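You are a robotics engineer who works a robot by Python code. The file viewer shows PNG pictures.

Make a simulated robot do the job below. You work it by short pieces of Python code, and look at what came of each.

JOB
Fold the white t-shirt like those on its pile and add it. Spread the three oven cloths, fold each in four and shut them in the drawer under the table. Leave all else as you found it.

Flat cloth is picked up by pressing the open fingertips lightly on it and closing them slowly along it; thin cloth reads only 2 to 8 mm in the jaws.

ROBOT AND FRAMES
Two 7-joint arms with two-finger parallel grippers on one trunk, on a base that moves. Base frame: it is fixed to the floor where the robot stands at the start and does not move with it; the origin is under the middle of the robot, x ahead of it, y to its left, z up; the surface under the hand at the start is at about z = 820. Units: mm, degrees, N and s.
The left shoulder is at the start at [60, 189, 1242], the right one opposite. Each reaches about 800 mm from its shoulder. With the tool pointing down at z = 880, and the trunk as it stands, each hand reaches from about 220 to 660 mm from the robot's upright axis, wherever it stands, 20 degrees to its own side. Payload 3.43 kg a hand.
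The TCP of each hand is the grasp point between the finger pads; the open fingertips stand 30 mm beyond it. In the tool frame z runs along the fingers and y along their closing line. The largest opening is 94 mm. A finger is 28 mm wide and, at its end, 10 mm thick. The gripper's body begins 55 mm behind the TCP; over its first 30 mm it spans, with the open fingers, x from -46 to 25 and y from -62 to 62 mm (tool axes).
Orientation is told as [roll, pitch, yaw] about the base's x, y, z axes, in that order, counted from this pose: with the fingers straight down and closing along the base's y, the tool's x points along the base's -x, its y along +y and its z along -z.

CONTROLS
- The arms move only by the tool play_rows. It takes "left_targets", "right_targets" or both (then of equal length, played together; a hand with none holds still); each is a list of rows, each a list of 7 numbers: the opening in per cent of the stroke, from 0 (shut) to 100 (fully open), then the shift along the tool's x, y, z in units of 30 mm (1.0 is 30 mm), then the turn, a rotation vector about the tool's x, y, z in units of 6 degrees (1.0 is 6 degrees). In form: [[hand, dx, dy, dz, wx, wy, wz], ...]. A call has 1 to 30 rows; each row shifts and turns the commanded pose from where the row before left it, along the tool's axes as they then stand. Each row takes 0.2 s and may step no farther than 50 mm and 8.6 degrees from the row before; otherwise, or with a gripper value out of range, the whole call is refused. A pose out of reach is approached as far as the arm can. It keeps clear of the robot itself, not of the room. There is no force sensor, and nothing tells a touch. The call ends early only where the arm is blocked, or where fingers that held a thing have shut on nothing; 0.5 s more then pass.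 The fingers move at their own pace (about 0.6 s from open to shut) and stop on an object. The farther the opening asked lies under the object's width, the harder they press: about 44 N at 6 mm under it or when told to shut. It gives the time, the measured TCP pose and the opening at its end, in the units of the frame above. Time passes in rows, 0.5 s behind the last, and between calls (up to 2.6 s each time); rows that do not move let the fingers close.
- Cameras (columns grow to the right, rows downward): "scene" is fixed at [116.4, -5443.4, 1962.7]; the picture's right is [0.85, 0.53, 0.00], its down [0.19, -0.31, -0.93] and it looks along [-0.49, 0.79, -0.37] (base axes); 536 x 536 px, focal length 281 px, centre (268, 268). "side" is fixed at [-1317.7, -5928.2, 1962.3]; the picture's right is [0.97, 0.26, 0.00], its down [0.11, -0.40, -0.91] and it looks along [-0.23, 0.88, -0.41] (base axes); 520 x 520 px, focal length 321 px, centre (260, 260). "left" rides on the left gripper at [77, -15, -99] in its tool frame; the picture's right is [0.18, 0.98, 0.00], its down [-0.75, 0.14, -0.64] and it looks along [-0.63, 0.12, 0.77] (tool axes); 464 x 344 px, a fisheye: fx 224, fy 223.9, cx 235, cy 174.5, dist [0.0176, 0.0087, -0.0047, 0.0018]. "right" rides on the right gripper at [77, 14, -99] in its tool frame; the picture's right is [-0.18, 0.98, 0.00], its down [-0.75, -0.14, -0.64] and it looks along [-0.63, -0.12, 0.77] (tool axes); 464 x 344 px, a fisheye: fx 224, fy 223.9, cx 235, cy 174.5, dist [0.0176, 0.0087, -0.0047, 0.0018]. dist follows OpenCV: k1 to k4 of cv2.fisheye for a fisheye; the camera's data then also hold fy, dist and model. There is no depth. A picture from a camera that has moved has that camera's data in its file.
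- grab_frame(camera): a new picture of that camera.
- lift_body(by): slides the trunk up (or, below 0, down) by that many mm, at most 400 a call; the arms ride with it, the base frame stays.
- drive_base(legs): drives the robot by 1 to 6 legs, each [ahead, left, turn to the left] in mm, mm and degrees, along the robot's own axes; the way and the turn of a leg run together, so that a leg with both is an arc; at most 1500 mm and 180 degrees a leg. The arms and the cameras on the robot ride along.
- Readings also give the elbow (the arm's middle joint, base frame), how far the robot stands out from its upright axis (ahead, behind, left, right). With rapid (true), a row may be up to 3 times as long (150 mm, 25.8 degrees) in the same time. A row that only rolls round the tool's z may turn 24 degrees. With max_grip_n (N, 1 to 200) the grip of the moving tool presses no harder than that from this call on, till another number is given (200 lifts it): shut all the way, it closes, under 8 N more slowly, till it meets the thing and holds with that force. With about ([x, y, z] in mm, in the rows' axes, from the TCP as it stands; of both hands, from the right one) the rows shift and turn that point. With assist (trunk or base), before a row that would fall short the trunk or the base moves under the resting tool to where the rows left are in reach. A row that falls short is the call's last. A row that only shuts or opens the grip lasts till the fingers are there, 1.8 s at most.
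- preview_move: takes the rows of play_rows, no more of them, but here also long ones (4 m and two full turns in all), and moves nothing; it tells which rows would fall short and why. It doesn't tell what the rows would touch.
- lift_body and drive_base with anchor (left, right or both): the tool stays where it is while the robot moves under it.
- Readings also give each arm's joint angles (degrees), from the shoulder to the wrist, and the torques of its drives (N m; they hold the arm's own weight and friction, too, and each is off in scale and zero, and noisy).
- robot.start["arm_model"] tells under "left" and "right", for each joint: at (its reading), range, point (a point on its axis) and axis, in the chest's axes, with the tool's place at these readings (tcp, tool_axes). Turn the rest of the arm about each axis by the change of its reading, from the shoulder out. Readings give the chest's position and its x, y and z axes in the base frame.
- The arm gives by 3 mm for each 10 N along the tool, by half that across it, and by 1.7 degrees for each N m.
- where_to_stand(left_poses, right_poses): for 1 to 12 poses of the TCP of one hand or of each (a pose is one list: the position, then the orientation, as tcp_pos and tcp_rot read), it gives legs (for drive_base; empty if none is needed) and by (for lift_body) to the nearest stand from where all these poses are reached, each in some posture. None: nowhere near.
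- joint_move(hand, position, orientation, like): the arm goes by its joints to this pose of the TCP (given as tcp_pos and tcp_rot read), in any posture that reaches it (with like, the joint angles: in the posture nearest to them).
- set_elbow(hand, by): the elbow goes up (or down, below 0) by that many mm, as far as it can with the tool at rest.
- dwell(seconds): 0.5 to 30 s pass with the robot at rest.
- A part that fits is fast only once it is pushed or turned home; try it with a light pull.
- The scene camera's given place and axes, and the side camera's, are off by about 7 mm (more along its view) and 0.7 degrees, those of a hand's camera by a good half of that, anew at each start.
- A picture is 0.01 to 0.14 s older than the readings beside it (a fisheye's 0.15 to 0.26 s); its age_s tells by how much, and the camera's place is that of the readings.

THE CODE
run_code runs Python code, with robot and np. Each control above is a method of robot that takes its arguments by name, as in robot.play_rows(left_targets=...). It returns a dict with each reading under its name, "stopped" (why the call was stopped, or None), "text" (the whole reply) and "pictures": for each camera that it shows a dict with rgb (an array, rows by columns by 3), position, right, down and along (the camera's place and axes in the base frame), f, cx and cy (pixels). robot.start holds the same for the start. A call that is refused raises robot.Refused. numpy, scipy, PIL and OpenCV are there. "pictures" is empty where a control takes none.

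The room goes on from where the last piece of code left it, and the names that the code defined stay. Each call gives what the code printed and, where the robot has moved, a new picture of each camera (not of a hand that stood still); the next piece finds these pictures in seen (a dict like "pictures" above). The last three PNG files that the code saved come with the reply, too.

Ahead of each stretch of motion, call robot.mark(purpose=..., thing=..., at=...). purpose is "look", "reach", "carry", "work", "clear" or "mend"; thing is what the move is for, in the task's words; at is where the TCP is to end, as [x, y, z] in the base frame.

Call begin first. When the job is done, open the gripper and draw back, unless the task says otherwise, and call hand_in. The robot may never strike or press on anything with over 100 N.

Request:
begin()

```text
The code runs in /workdir/runs/start0.
t: 0.0
left_tcp_pos: [371.3, 378.9, 983.2]
left_tcp_rot: [0.2, -0.3, 0.1]
left_finger_gap: 94.0
left_joint angles: [31.4, 32.5, 24.7, 103.1, -0.1, 19.2, -31.2]
left_joint torques: [0.19, -13.7, -7.96, -2.09, 0.02, 0.03, 0.0]
left_elbow: [263.0, 312.0, 1433.1]
right_tcp_pos: [349.4, 39.1, 1059.5]
right_tcp_rot: [0.2, -0.4, 0.1]
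right_finger_gap: 94.0
right_joint angles: [-38.2, 22.6, 21.0, 105.5, -0.1, 30.4, 38.2]
right_joint torques: [0.11, -11.03, -7.39, -3.4, -0.01, 0.11, 0.02]
right_elbow: [214.0, -67.8, 1480.1]
trunk travel left (down, up): [-814.0, 176.0]
robot x, y, heading: [4.2, 0.2, -0.2]
stands out: [420.0, 230.0, 440.0, 280.0]
chest position: [1.6, 1.8, 1241.5]
chest axes: [[1.0, 0.0, -0.0014], [0.0, 1.0, -0.0013], [0.0014, 0.0013, 1.0]]
at 0 s; pictures: scene, right, left, side
```

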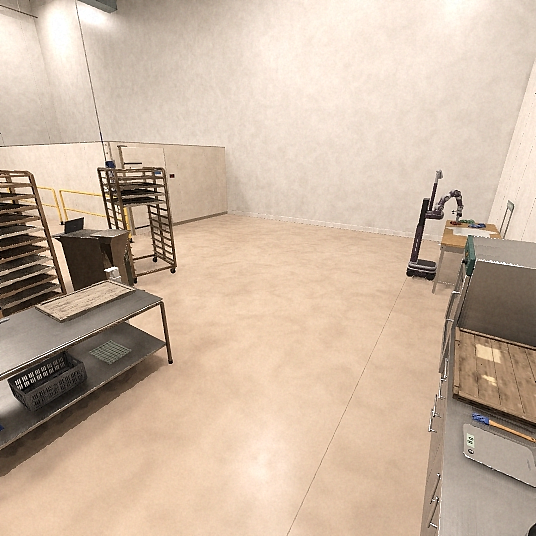

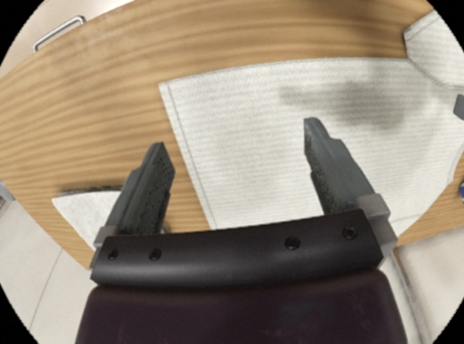

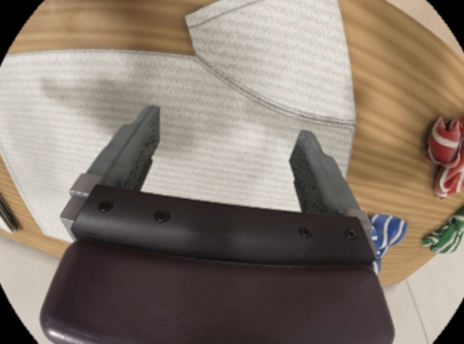

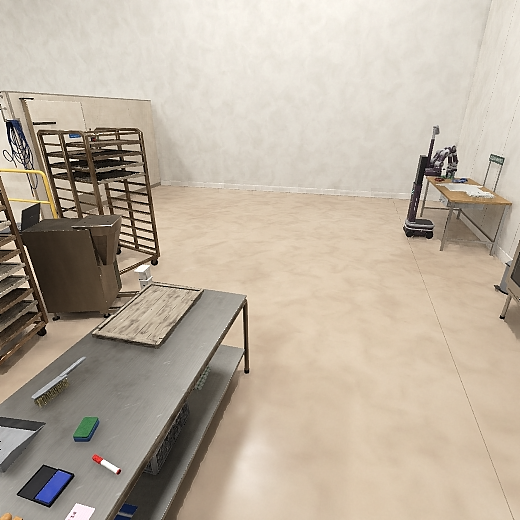

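```python
from PIL import Image
import cv2, json
S=robot.start
print(S.keys())
print(S['text'][:3000])
for k,v in S['pictures'].items():
    print(k,{a:(b if a!='rgb' else b.shape) for a,b in v.items()})
print(S['arm_model'])
sc=S['pictures']['scene']['rgb']; sd=S['pictures']['side']['rgb']
a=Image.fromarray(sc[160:310,390:536]).resize((876,900),Image.LANCZOS)
b=Image.fromarray(sd[115:265,385:520]).resize((810,900),Image.LANCZOS)
im=Image.new('RGB',(1686,900)); im.paste(a,(0,0)); im.paste(b,(876,0)); im.save('crop.png')
Image.fromarray(S['pictures']['left']['rgb']).resize((1392,1032),Image.LANCZOS).save('l.png')
Image.fromarray(S['pictures']['right']['rgb']).resize((1392,1032),Image.LANCZOS).save('r.png')
```

```text
dict_keys(['stopped', 'text', 't', 'left_tcp_pos', 'left_tcp_rot', 'left_finger_gap', 'left_joint angles', 'left_joint torques', 'left_elbow', 'right_tcp_pos', 'right_tcp_rot', 'right_finger_gap', 'right_joint angles', 'right_joint torques', 'right_elbow', 'trunk travel left (down, up)', 'robot x, y, heading', 'stands out', 'chest position', 'chest axes', 'pictures', 'arm_model'])
t: 0.0
left_tcp_pos: [371.3, 378.9, 983.2]
left_tcp_rot: [0.2, -0.3, 0.1]
left_finger_gap: 94.0
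left_joint angles: [31.4, 32.5, 24.7, 103.1, -0.1, 19.2, -31.2]
left_joint torques: [0.19, -13.7, -7.96, -2.09, 0.02, 0.03, 0.0]
left_elbow: [263.0, 312.0, 1433.1]
right_tcp_pos: [349.4, 39.1, 1059.5]
right_tcp_rot: [0.2, -0.4, 0.1]
right_finger_gap: 94.0
right_joint angles: [-38.2, 22.6, 21.0, 105.5, -0.1, 30.4, 38.2]
right_joint torques: [0.11, -11.03, -7.39, -3.4, -0.01, 0.11, 0.02]
right_elbow: [214.0, -67.8, 1480.1]
trunk travel left (down, up): [-814.0, 176.0]
robot x, y, heading: [4.2, 0.2, -0.2]
stands out: [420.0, 230.0, 440.0, 280.0]
chest position: [1.6, 1.8, 1241.5]
chest axes: [[1.0, 0.0, -0.0014], [0.0, 1.0, -0.0013], [0.0014, 0.0013, 1.0]]
scene {'position': array([  116.4, -5443.4,  1962.7]), 'right': array([0.8505, 0.526 , 0.    ]), 'down': array([ 0.194 , -0.3137, -0.9295]), 'along': array([-0.4889,  0.7905, -0.3689]), 'f': 281.3, 'cx': 268.0, 'cy': 268.0, 'age_s': 0.09, 'rgb': (536, 536, 3)}
right {'position': array([ 271. ,   53.4, 1158.4]), 'right': array([0.1813, 0.9834, 0.0056]), 'down': array([ 0.7491, -0.1418,  0.6471]), 'along': array([ 0.6371, -0.1131, -0.7624]), 'f': 224.0, 'cx': 235.0, 'cy': 174.5, 'fy': 223.9, 'dist': array([ 0.0176,  0.0087, -0.0047,  0.0018]), 'model': 'fisheye', 'age_s': 0.198, 'rgb': (344, 464, 3)}
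left {'position': array([ 294.1,  364.5, 1081.5]), 'right': array([-0.1868,  0.9824,  0.0025]), 'down': array([0.7494, 0.1408, 0.647 ]), 'along': array([ 0.6353,  0.1228, -0.7625]), 'f': 224.0, 'cx': 235.0, 'cy': 174.5, 'fy': 223.9, 'dist': array([ 0.0176,  0.0087, -0.0047,  0.0018]), 'model': 'fisheye', 'age_s': 0.221, 'rgb': (344, 464, 3)}
side {'position': array([-1317.7, -5928.2,  1962.3]), 'right': array([0.9662, 0.2577, 0.    ]), 'down': array([ 0.1065, -0.3992, -0.9106]), 'along': array([-0.2347,  0.8799, -0.4132]), 'f': 320.6, 'cx': 260.0, 'cy': 260.0, 'age_s': 0.088, 'rgb': (520, 520, 3)}
{'left': {'at': [31.35, 32.48, 24.74, 103.11, -0.08, 19.2, -31.16], 'range': [[-129.0, 129.0], [-18.0, 155.0], [-26.0, 95.0], [2.0, 147.0], [-164.0, 164.0], [-115.0, 55.0], [-172.0, 172.0]], 'point': [[58.4, 187.3, -99.3], [58.3, 187.2, 0.7], [130.9, 231.4, 134.8], [260.8, 310.5, 191.9], [313.7, 342.8, 122.2], [366.8, 375.2, -50.9], [367.4, 375.6, -120.9]], 'axis': [[-0.0014, -0.0013, 1.0], [-0.5203, 0.854, 0.0004], [-0.5203, 0.854, 0.0004], [-0.5203, 0.854, 0.0004], [-0.2888, -0.1764, 0.941], [-0.5191, 0.8547, 0.0009], [-0.0081, -0.006, 0.9999]], 'slides': [False, False, False, False, False, False, False], 'tcp': [368.5, 376.4, -255.9], 'tool_axes': [[-1.0, -0.002, -0.0081], [-0.002, 1.0, 0.0059], [0.0081, 0.006, -0.9999]]}, 'right': {'at': [-38.25, 22.6, 20.99, 105.47, -0.12, 30.39, 38.22], 'range': [[-129.0, 129.0], [-18.0, 155.0], [-26.0, 95.0], [2.0, 147.0], [-164.0, 164.0], [-115.0, 55.0], [-172.0, 172.0]], 'point': [[58.4, -190.3, -99.8], [58.3, -190.4, 0.2], [106.0, -152.9, 146.9], [211.5, -69.7, 238.3], [269.9, -23.6, 182.0], [344.4, 35.1, 24.4], [345.1, 35.6, -45.6]], 'axis': [[0.0014, 0.0013, -1.0], [-0.6191, 0.7853, 0.0002], [-0.6191, 0.7853, 0.0002], [-0.6191, 0.7853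, 0.0002], [0.405, 0.3194, -0.8567], [-0.6205, 0.7842, -0.0009], [0.0096, 0.0065, -0.9999]], 'slides': [False, False, False, False, False, False, False], 'tcp': [346.4, 36.5, -180.6], 'tool_axes': [[-1.0, -0.0022, -0.0096], [-0.0023, 1.0, 0.0065], [0.0096, 0.0065, -0.9999]]}}
at 0 s; pictures: crop.png, l.png, r.png
```

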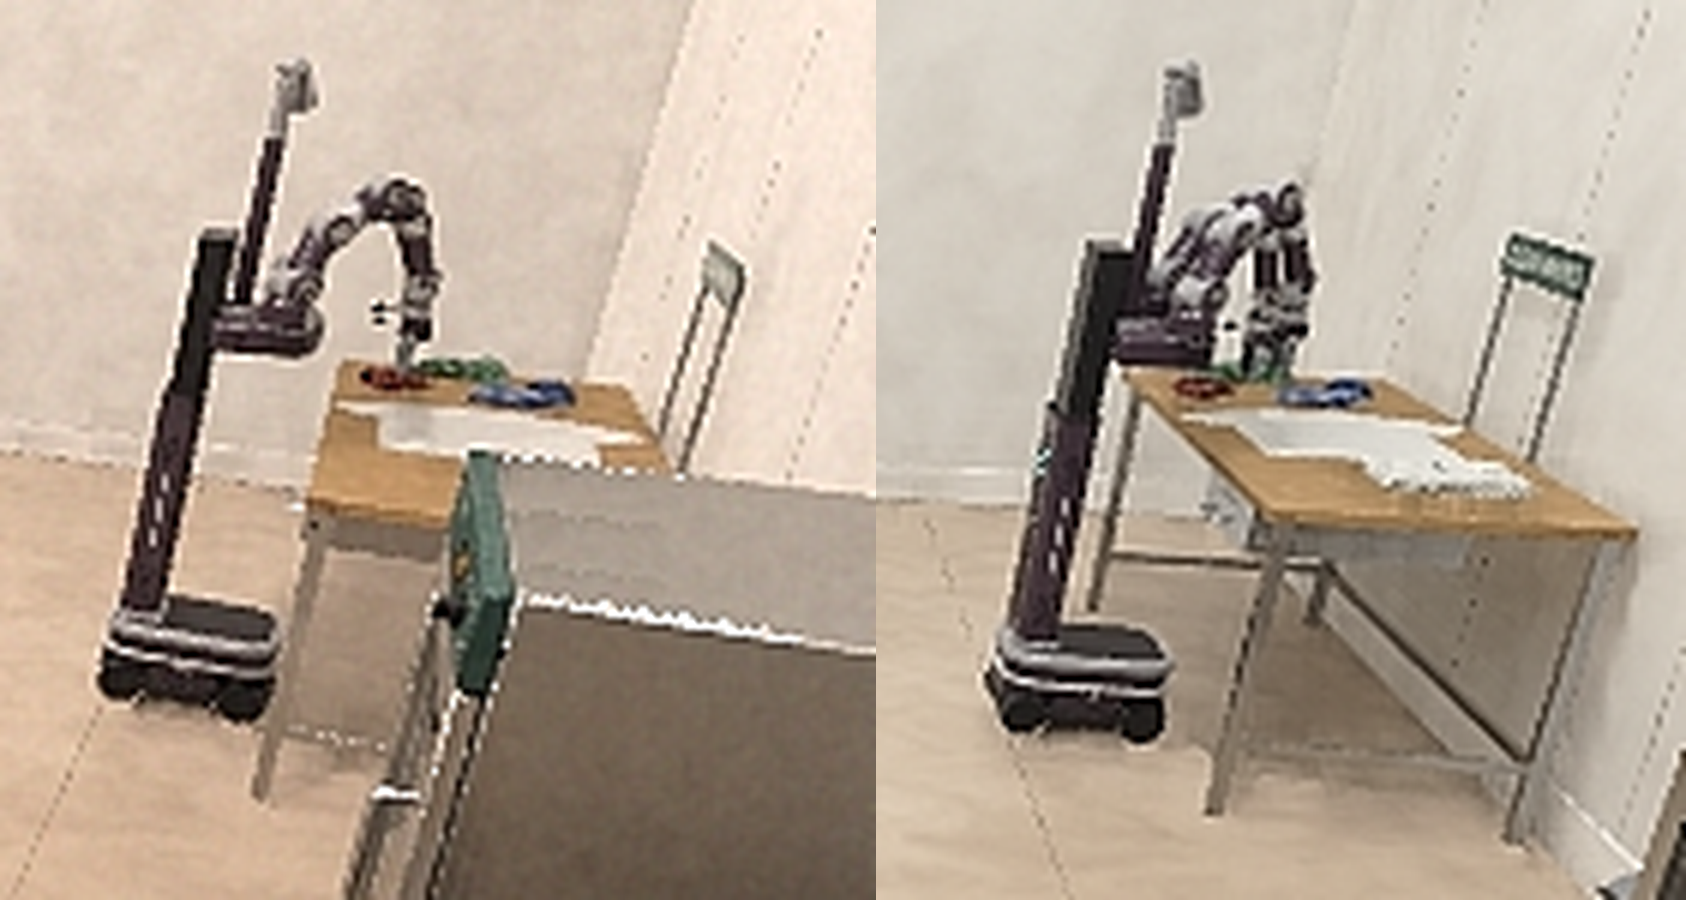

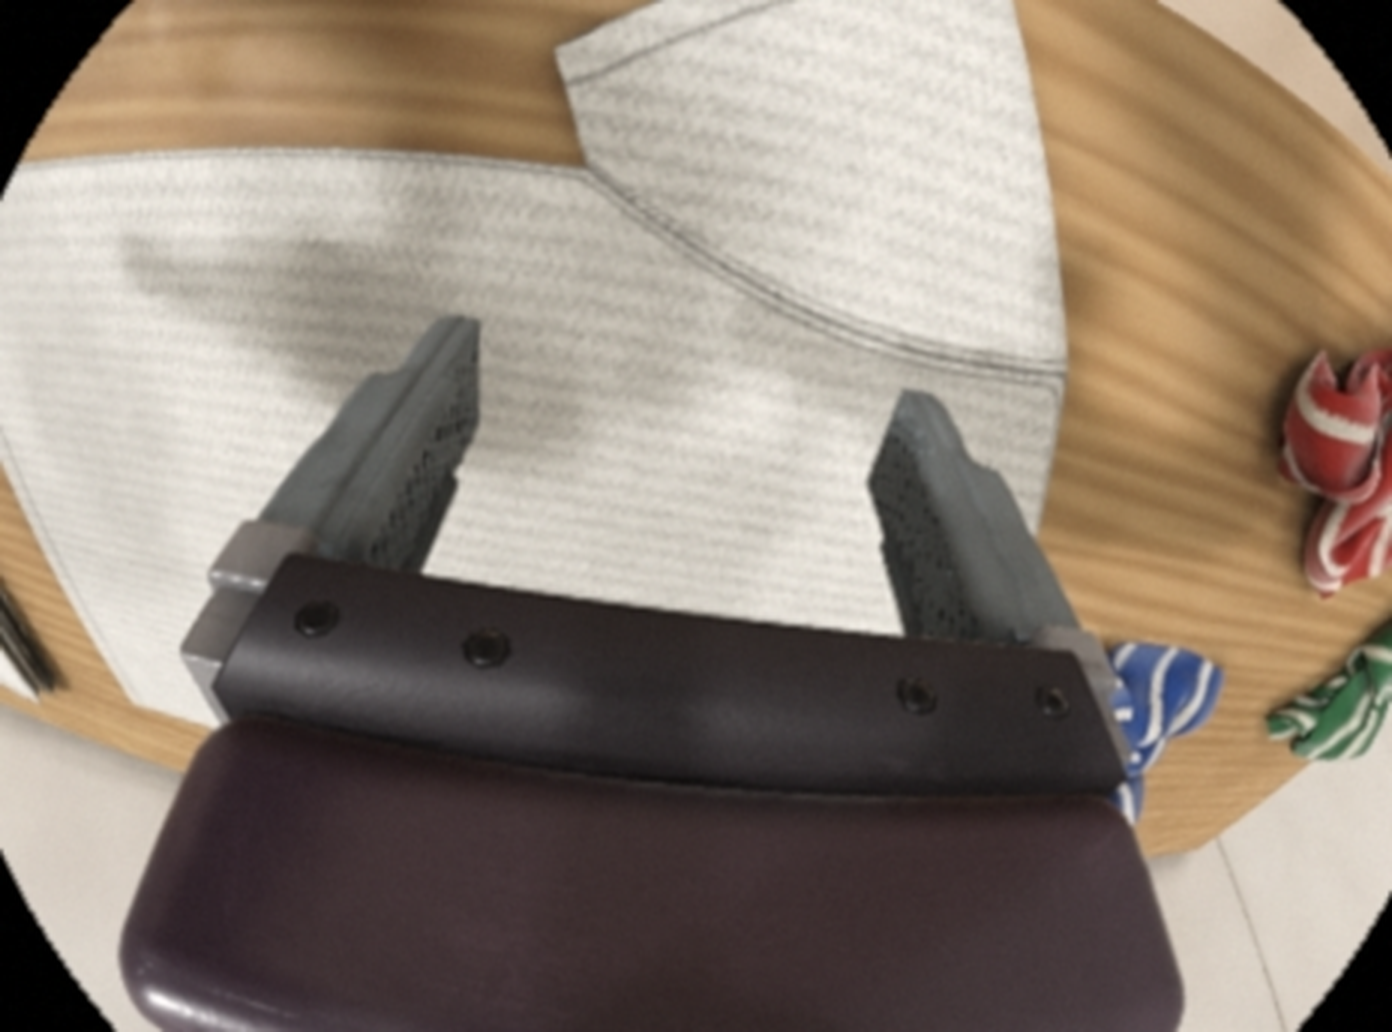

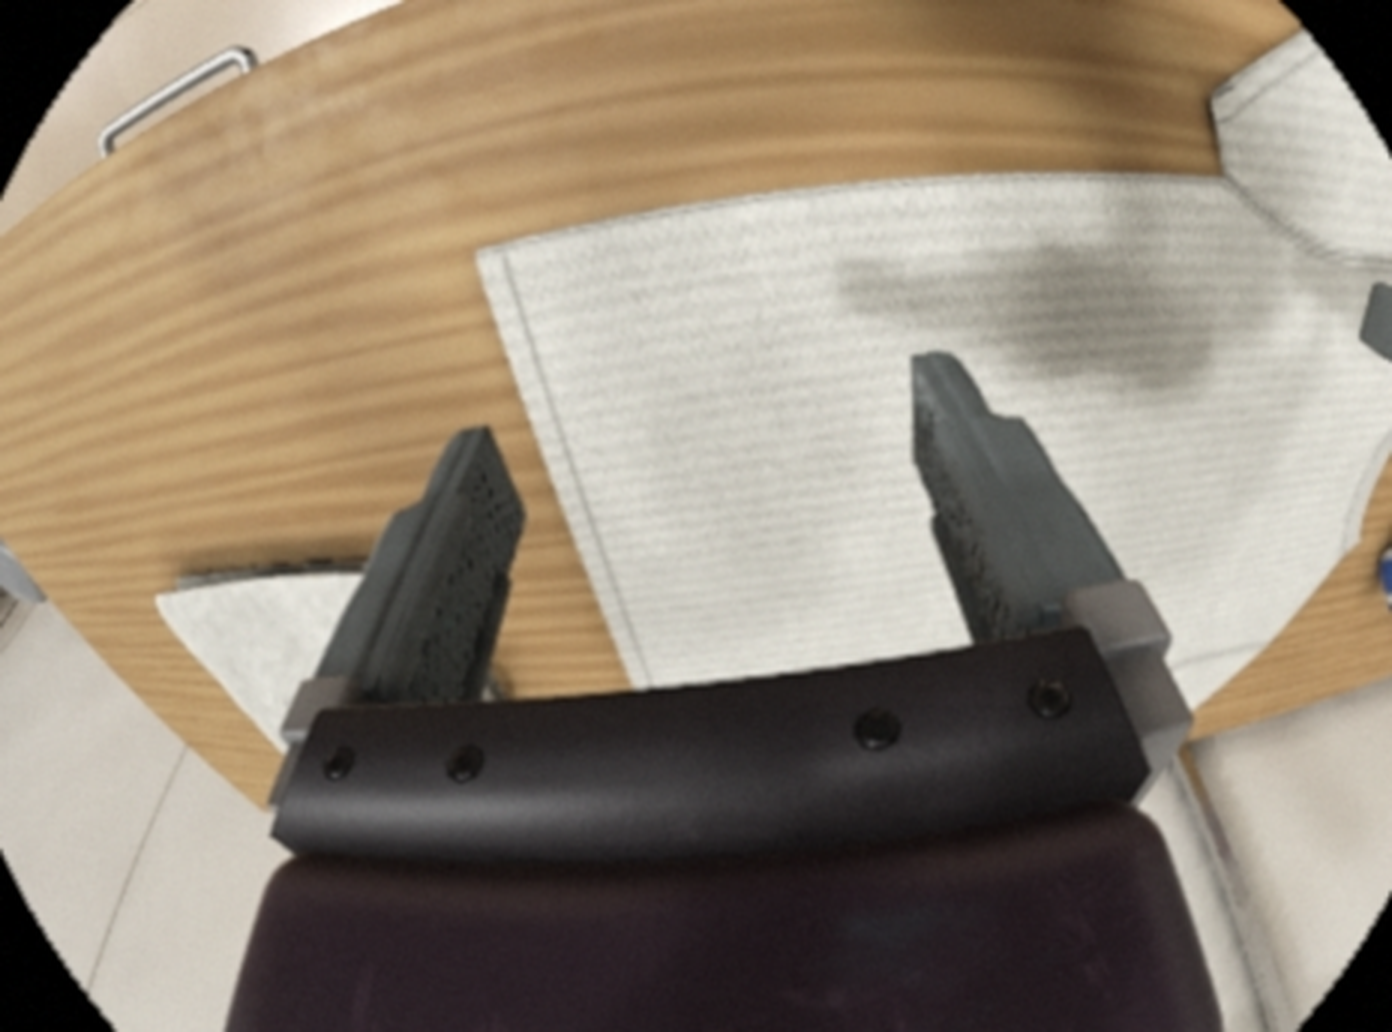

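```python
from scipy.spatial.transform import Rotation as Rot
from PIL import ImageDraw
def proj(cam,P):
    P=np.asarray(P,float); d=P-cam['position']
    x=d@cam['right']; y=d@cam['down']; z=d@cam['along']
    if cam.get('model')=='fisheye':
        r=np.hypot(x,y)+1e-9; th=np.arctan2(r,z); k=cam['dist']
        td=th*(1+k[0]*th**2+k[1]*th**4+k[2]*th**6+k[3]*th**8)
        u=cam['cx']+cam['f']*td*x/r; v=cam['cy']+cam['fy']*td*y/r
        u=np.where(th<1.45,u,-1000)
        return np.stack([u,v],-1)
    return np.stack([cam['cx']+cam['f']*x/z, cam['cy']+cam['f']*y/z],-1)
def ray(cam,u,v):
    a=(u-cam['cx'])/cam['f']; b=(v-cam['cy'])/cam.get('fy',cam['f'])
    if cam.get('model')=='fisheye':
        td=np.hypot(a,b)+1e-12; k=cam['dist']; th=td
        for i in range(20): th=td/(1+k[0]*th**2+k[1]*th**4+k[2]*th**6+k[3]*th**8)
        d=np.sin(th)*(a/td*cam['right']+b/td*cam['down'])+np.cos(th)*cam['along']
    else: d=a*cam['right']+b*cam['down']+cam['along']
    return d/np.linalg.norm(d)
def hit(cam,u,v,z=820):
    d=ray(cam,u,v); return cam['position']+d*(z-cam['position'][2])/d[2]
def tri(obs):
    A=np.zeros((3,3));b=np.zeros(3)
    for cam,u,v in obs:
        d=ray(cam,u,v);M=np.eye(3)-np.outer(d,d);A+=M;b+=M@cam['position']
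    p=np.linalg.solve(A,b)
    return p,[np.linalg.norm(np.cross(p-c['position'],ray(c,u,v))) for c,u,v in obs]
def ortho(cam,x0=150,x1=1150,y0=-700,y1=1300,z=820,s=0.8,grid=100):
    # up=+x, left=+y
    H=int((x1-x0)*s);W=int((y1-y0)*s)
    X=x1-(np.arange(H)+.5)/s;Y=y1-(np.arange(W)+.5)/s
    P=np.stack([np.repeat(X[:,None],W,1),np.repeat(Y[None],H,0),np.full((H,W),z)],-1)
    uv=proj(cam,P).astype(np.float32)
    im=cv2.remap(cam['rgb'],uv[...,0]-.5,uv[...,1]-.5,cv2.INTER_CUBIC)
    im=Image.fromarray(im)
    if grid:
        d=ImageDraw.Draw(im,'RGBA')
        for x in range(int(np.ceil(x0/grid))*grid,int(x1)+1,grid):
            d.line([(0,(x1-x)*s),(W,(x1-x)*s)],fill=(0,255,255,90));d.text((2,(x1-x)*s),str(x),fill=(255,0,255,255))
        for y in range(int(np.ceil(y0/grid))*grid,int(y1)+1,grid):
            d.line([((y1-y)*s,0),((y1-y)*s,H)],fill=(0,255,255,90));d.text(((y1-y)*s+2,2),str(y),fill=(255,0,255,255))
    return im
P0=S['pictures']
ortho(P0['left']).save('l.png');ortho(P0['right']).save('r.png')
a=ortho(P0['side'],s=.4,y0=-900,y1=1500,x0=0,x1=1300);b=ortho(P0['scene'],s=.4,y0=-900,y1=1500,x0=0,x1=1300)
im=Image.new('RGB',(a.width,a.height*2));im.paste(a,(0,0));im.paste(b,(0,a.height));im.save('crop.png')
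print(tri([(P0['left'],585/3,175/3),(P0['right'],1225/3,178/3)]))
print(tri([(P0['left'],557/3,47/3),(P0['right'],1212/3,95/3)]))
```

```text
(array([348.33351234, 331.28600562, 834.32747384]), [np.float64(1.4380672317655394), np.float64(1.43806723176543)])
(array([302.3279096 , 315.81958617, 836.04132682]), [np.float64(0.9603681804078831), np.float64(0.9603681804079138)])
at 0 s; pictures: l.png, r.png, crop.png
```

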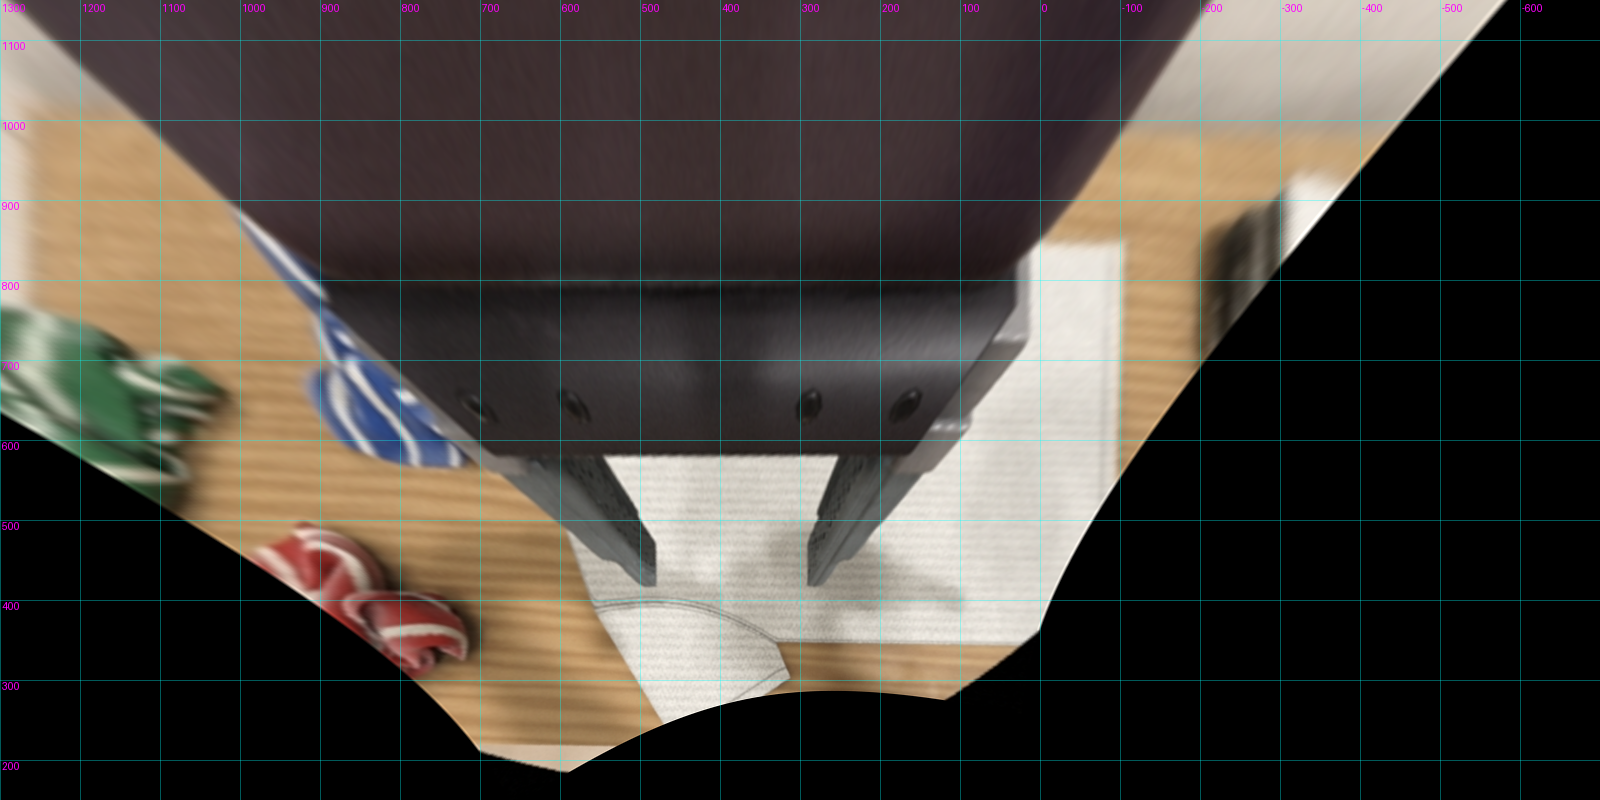

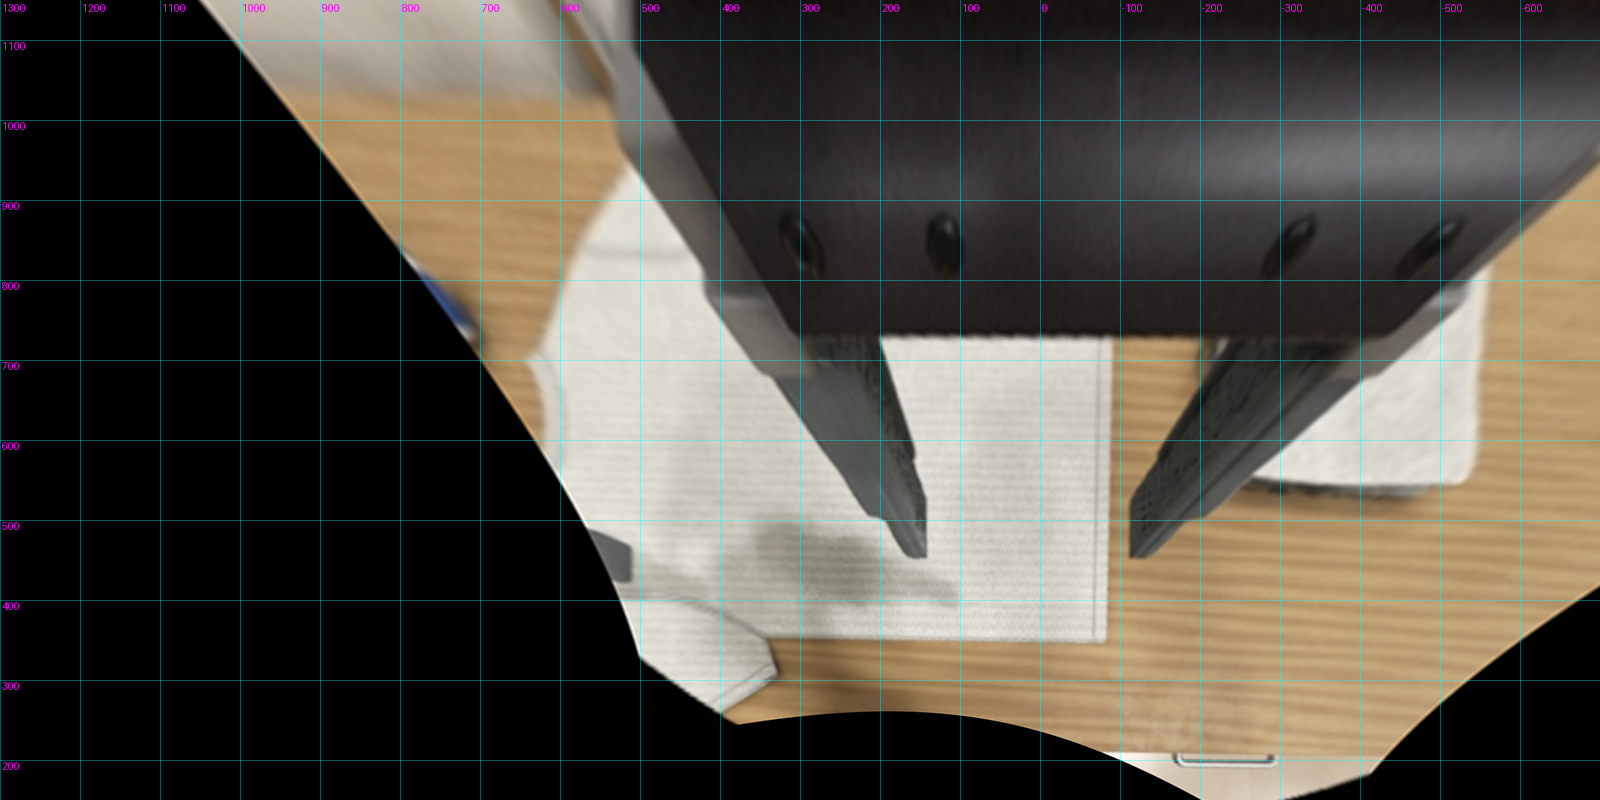

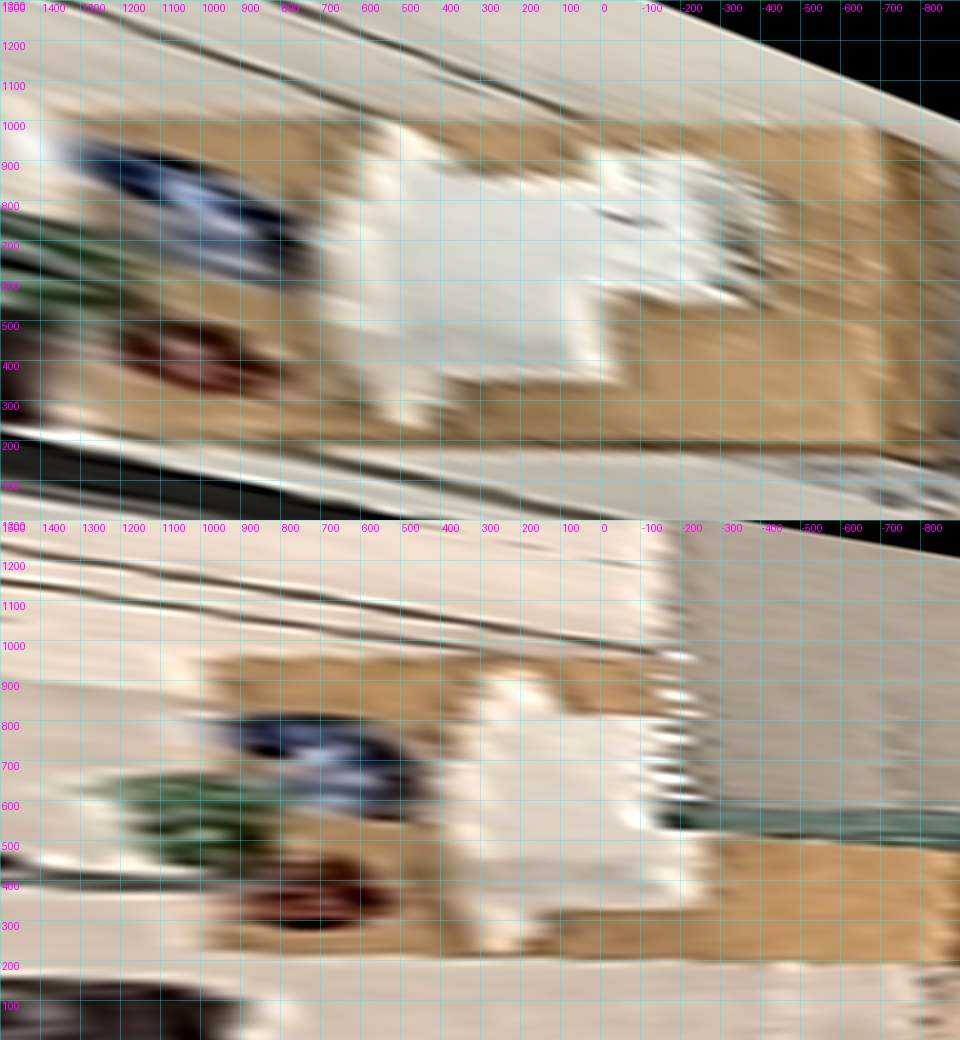

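```python
from scipy.spatial.transform import Slerp
R0=np.diag([-1.,1,-1])
def RR(rpy): return Rot.from_euler('xyz',rpy,degrees=True).as_matrix()@R0
def rpy_of(R): return Rot.from_matrix(R@R0).as_euler('xyz',degrees=True)
last=S
cmd={h:[np.array(S[h+'_tcp_pos'],float),RR(S[h+'_tcp_rot']),100.] for h in('left','right')}
def sync(r=None,hands=('left','right')):
    r=r or last
    for h in hands: cmd[h][0]=np.array(r[h+'_tcp_pos'],float);cmd[h][1]=RR(r[h+'_tcp_rot'])
def show(r):
    print('t',r['t'],'stopped',r['stopped'],'base',r['robot x, y, heading'],'trunk',r['trunk travel left (down, up)'])
    for h in('left','right'):
        print(' ',h,r[h+'_tcp_pos'],r[h+'_tcp_rot'],'gap',r[h+'_finger_gap'],'err',np.round(np.array(r[h+'_tcp_pos'])-cmd[h][0],1),'q',r[h+'_joint angles'])
def nsteps(a,b,step,astep=8.):
    d=np.linalg.norm(b[0]-a[0]);rv=Rot.from_matrix(a[1].T@b[1]).as_rotvec(degrees=True);an=np.linalg.norm(rv)
    if np.hypot(rv[0],rv[1])<1e-3: astep=22
    return max(1,int(np.ceil(max(d/step,an/astep)-1e-6)))
def interp(a,b,n):
    rv=Rot.from_matrix(a[1].T@b[1]).as_rotvec()
    return [[a[0]+(b[0]-a[0])*(i/n),a[1]@Rot.from_rotvec(rv*i/n).as_matrix(),a[2]+(b[2]-a[2])*i/n] for i in range(1,n+1)]
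def W(p=None,rpy=None,g=None): return (p,rpy,g)
def mk(prev,w):
    p,r,g=w
    return [prev[0].copy() if p is None else np.array(p,float), prev[1].copy() if r is None else (RR(r) if np.ndim(r)==1 else np.array(r)), prev[2] if g is None else float(g)]
def plan(L=None,R=None,step=45,ns=None):
    ws={h:w for h,w in(('left',L),('right',R)) if w is not None}
    K=len(next(iter(ws.values())));out={h:[] for h in ws};prev={h:cmd[h] for h in ws}
    for k in range(K):
        nx={h:mk(prev[h],ws[h][k]) for h in ws}
        st=step[k] if np.ndim(step) else step
        n=max(nsteps(prev[h],nx[h],st) for h in ws)
        if ns is not None and ns[k]: n=max(n,ns[k])
        for h in ws: out[h]+=interp(prev[h],nx[h],n)
        prev=nx
    return out
def torows(start,poses):
    rows=[];p=start
    for q in poses:
        d=p[1].T@(q[0]-p[0])/30;w=Rot.from_matrix(p[1].T@q[1]).as_rotvec(degrees=True)/6
        rows.append([float(np.clip(q[2],0,100))]+[float(x) for x in d]+[float(x) for x in w]);p=q
    return rows
def play(pl,**kw):
    global last
    N=len(next(iter(pl.values())))
    nch=int(np.ceil(N/30));sz=int(np.ceil(N/nch))
    for i in range(0,N,sz):
        a={h+'_targets':torows(cmd[h],pl[h][i:i+sz]) for h in pl}
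        r=robot.play_rows(**a,**kw);last=r
        for h in pl: cmd[h]=[x.copy() if hasattr(x,'copy') else x for x in pl[h][min(i+sz,N)-1]]
        if r['stopped']: print('STOPPED',r['text'][:600]);break
    show(r);return r
def prev_(pl):
    N=len(next(iter(pl.values())));k=int(np.ceil(N/30))
    idx=sorted(set(list(range(k-1,N,k))+[N-1]))[-30:]
    r=robot.preview_move(**{h+'_targets':torows(cmd[h],[pl[h][i] for i in idx]) for h in pl});print(N,'rows:',r['text'][:900]);return r
def go(L=None,R=None,step=45,ns=None,**kw): return play(plan(L,R,step,ns),**kw)
def snap(h): return robot.grab_frame(camera=h)['pictures'][h]
def big(cam,name,k=3): Image.fromarray(cam['rgb']).resize((cam['rgb'].shape[1]*k,cam['rgb'].shape[0]*k),Image.LANCZOS).save(name)
pl=plan(L=[W([450,330,1300],[0,3,0])],R=[W([540,-300,1110],[0,0,0])])
prev_(pl)
```

```text
9 rows: left hand would fall short: row 6, 7, 8, 9 (row 6: joint 6 at its end (1 is at the shoulder); short by 13.0 mm and 0.0 degrees; the last pose is in reach with the trunk moved by 150.0 mm; with assist the robot looks for a place from which the rows are in reach)
at 0 s; pictures: scene, side
```

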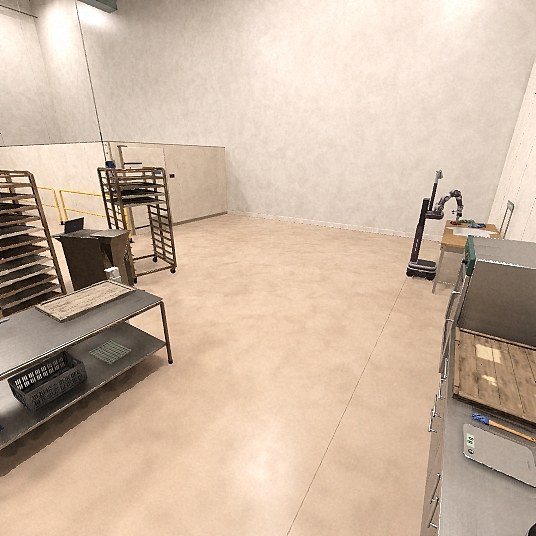

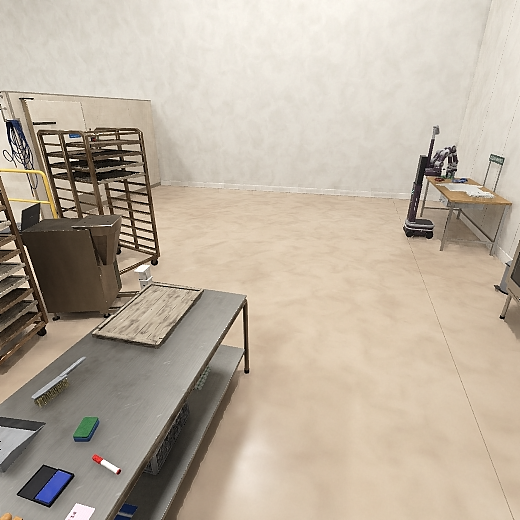

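```python
from scipy.optimize import least_squares
AM=S['arm_model']
def rod(a,t):
    K=np.array([[0,-a[2],a[1]],[a[2],0,-a[0]],[-a[1],a[0],0]]);return np.eye(3)+np.sin(t)*K+(1-np.cos(t))*K@K
def fk(h,q,joints=False):
    m=AM[h];R=np.eye(3);t=np.zeros(3);J=[]
    for i in range(7):
        a=np.array(m['axis'][i]);a=a/np.linalg.norm(a);p=np.array(m['point'][i])
        J.append(R@p+t)
        Ri=rod(a,np.radians(q[i]-m['at'][i]));t=R@(p-Ri@p)+t;R=R@Ri
    if joints: return J
    return R@np.array(m['tcp'])+t,R@np.array(m['tool_axes']).T
def ik(h,p,rpy,chest=None,head=0,q0=None,margin=2):
    chest=np.array(last['chest position'] if chest is None else chest,float)
    Rb=Rot.from_euler('z',head,degrees=True).as_matrix()
    pt=Rb.T@(np.array(p,float)-chest);Rt=Rb.T@(RR(rpy) if np.ndim(rpy)==1 else rpy)
    rg=np.array(AM[h]['range']);lo=rg[:,0]+margin;hi=rg[:,1]-margin
    if q0 is None:
        q0=np.array(AM[h]['at']);sy=189 if h=='left' else -189
        az=np.degrees(np.arctan2(pt[1]-sy,pt[0]-58));q0[0]=az if h=='left' else -az
        yw=np.degrees(np.arctan2(-Rt[0,1],Rt[1,1]));q0[6]=0
    q0=np.clip(q0,lo+.1,hi-.1)
    def f(q):
        a,b=fk(h,q);return np.r_[a-pt,5*Rot.from_matrix(b.T@Rt).as_rotvec(degrees=True),0.003*(q-q0)]
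    s=least_squares(f,q0,bounds=(lo,hi),max_nfev=80)
    return round(float(np.linalg.norm(s.fun[:6])),1),np.round(s.x,0)
for p,r in [([450,330,1300],[0,-10,0]),([450,330,1200],[0,0,0]),([500,330,1180],[0,0,0]),([400,330,1200],[0,0,0]),([400,330,1230],[0,-8,0]),([400,330,1170],[0,0,0]),([350,330,1250],[0,-8,0]),([300,330,1200],[0,0,0])]:
    print(p,r,ik('left',p,r))
for pit in (0,-20,-40):
  for ch in (1242,1142,1042):
    ok=[x for x in range(100,900,20) if ik('left',[x,189,850],[0,pit,0],chest=[0,0,ch])[0]<1]
    print(pit,ch,min(ok),max(ok))
```

```text
[450, 330, 1300] [0, -10, 0] (33.6, array([ 21.,  17., -12., 108.,   4.,  53., -23.]))
[450, 330, 1200] [0, 0, 0] (15.5, array([ 20.,  30., -12., 107.,   0.,  53., -20.]))
[500, 330, 1180] [0, 0, 0] (21.2, array([ 18.,  38., -12.,  98.,   0.,  53., -18.]))
[400, 330, 1200] [0, 0, 0] (2.7, array([ 23.,  24., -12., 115.,   0.,  53., -23.]))
[400, 330, 1230] [0, -8, 0] (0.0, array([ 24.,   6.,   9., 106.,   4.,  52., -27.]))
[400, 330, 1170] [0, 0, 0] (0.0, array([ 23.,  14.,  12., 104.,   0.,  50., -23.]))
[350, 330, 1250] [0, -8, 0] (0.0, array([ 28.,   2.,  -0., 118.,   5.,  53., -31.]))
[300, 330, 1200] [0, 0, 0] (0.0, array([ 30.,  -3.,  12., 122.,   0.,  50., -30.]))
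0 1242 100 600
0 1142 100 600
0 1042 200 580
-20 1242 100 680
-20 1142 100 700
-20 1042 260 700
-40 1242 100 720
-40 1142 140 760
-40 1042 280 780
at 0 s; pictures: none, as the robot has not moved
```

```python
robot.mark(purpose='look',thing='white t-shirt and its pile',at=[530,-300,1100])
r=go(L=[W([390,330,1220],[0,-7,0])],R=[W([530,-300,1100],[0,0,0])])
A1={h:snap(h) for h in('left','right')}
ortho(A1['left'],z=822).save('l.png');big(A1['right'],'r.png');ortho(A1['right'],450,1000,-650,0,z=860,s=2,grid=50).save('crop.png')
```

```text
t 3.0 stopped None base [4.2, 0.2, -0.2] trunk [-814.0, 176.0]
  left [388.9, 328.7, 1220.7] [0.1, -6.9, 0.2] gap 94.0 err [-1.1 -1.3  0.7] q [24.8, 4.9, 9.8, 108.6, 3.6, 50.4, -26.8]
  right [529.4, -301.4, 1099.6] [0.3, -0.1, 0.1] gap 94.0 err [-0.6 -1.4 -0.4] q [13.6, 39.4, 10.1, 77.7, 0.4, 52.7, -14.0]
at 3 s; pictures: scene, right, left, side, l.png, r.png, crop.png
```

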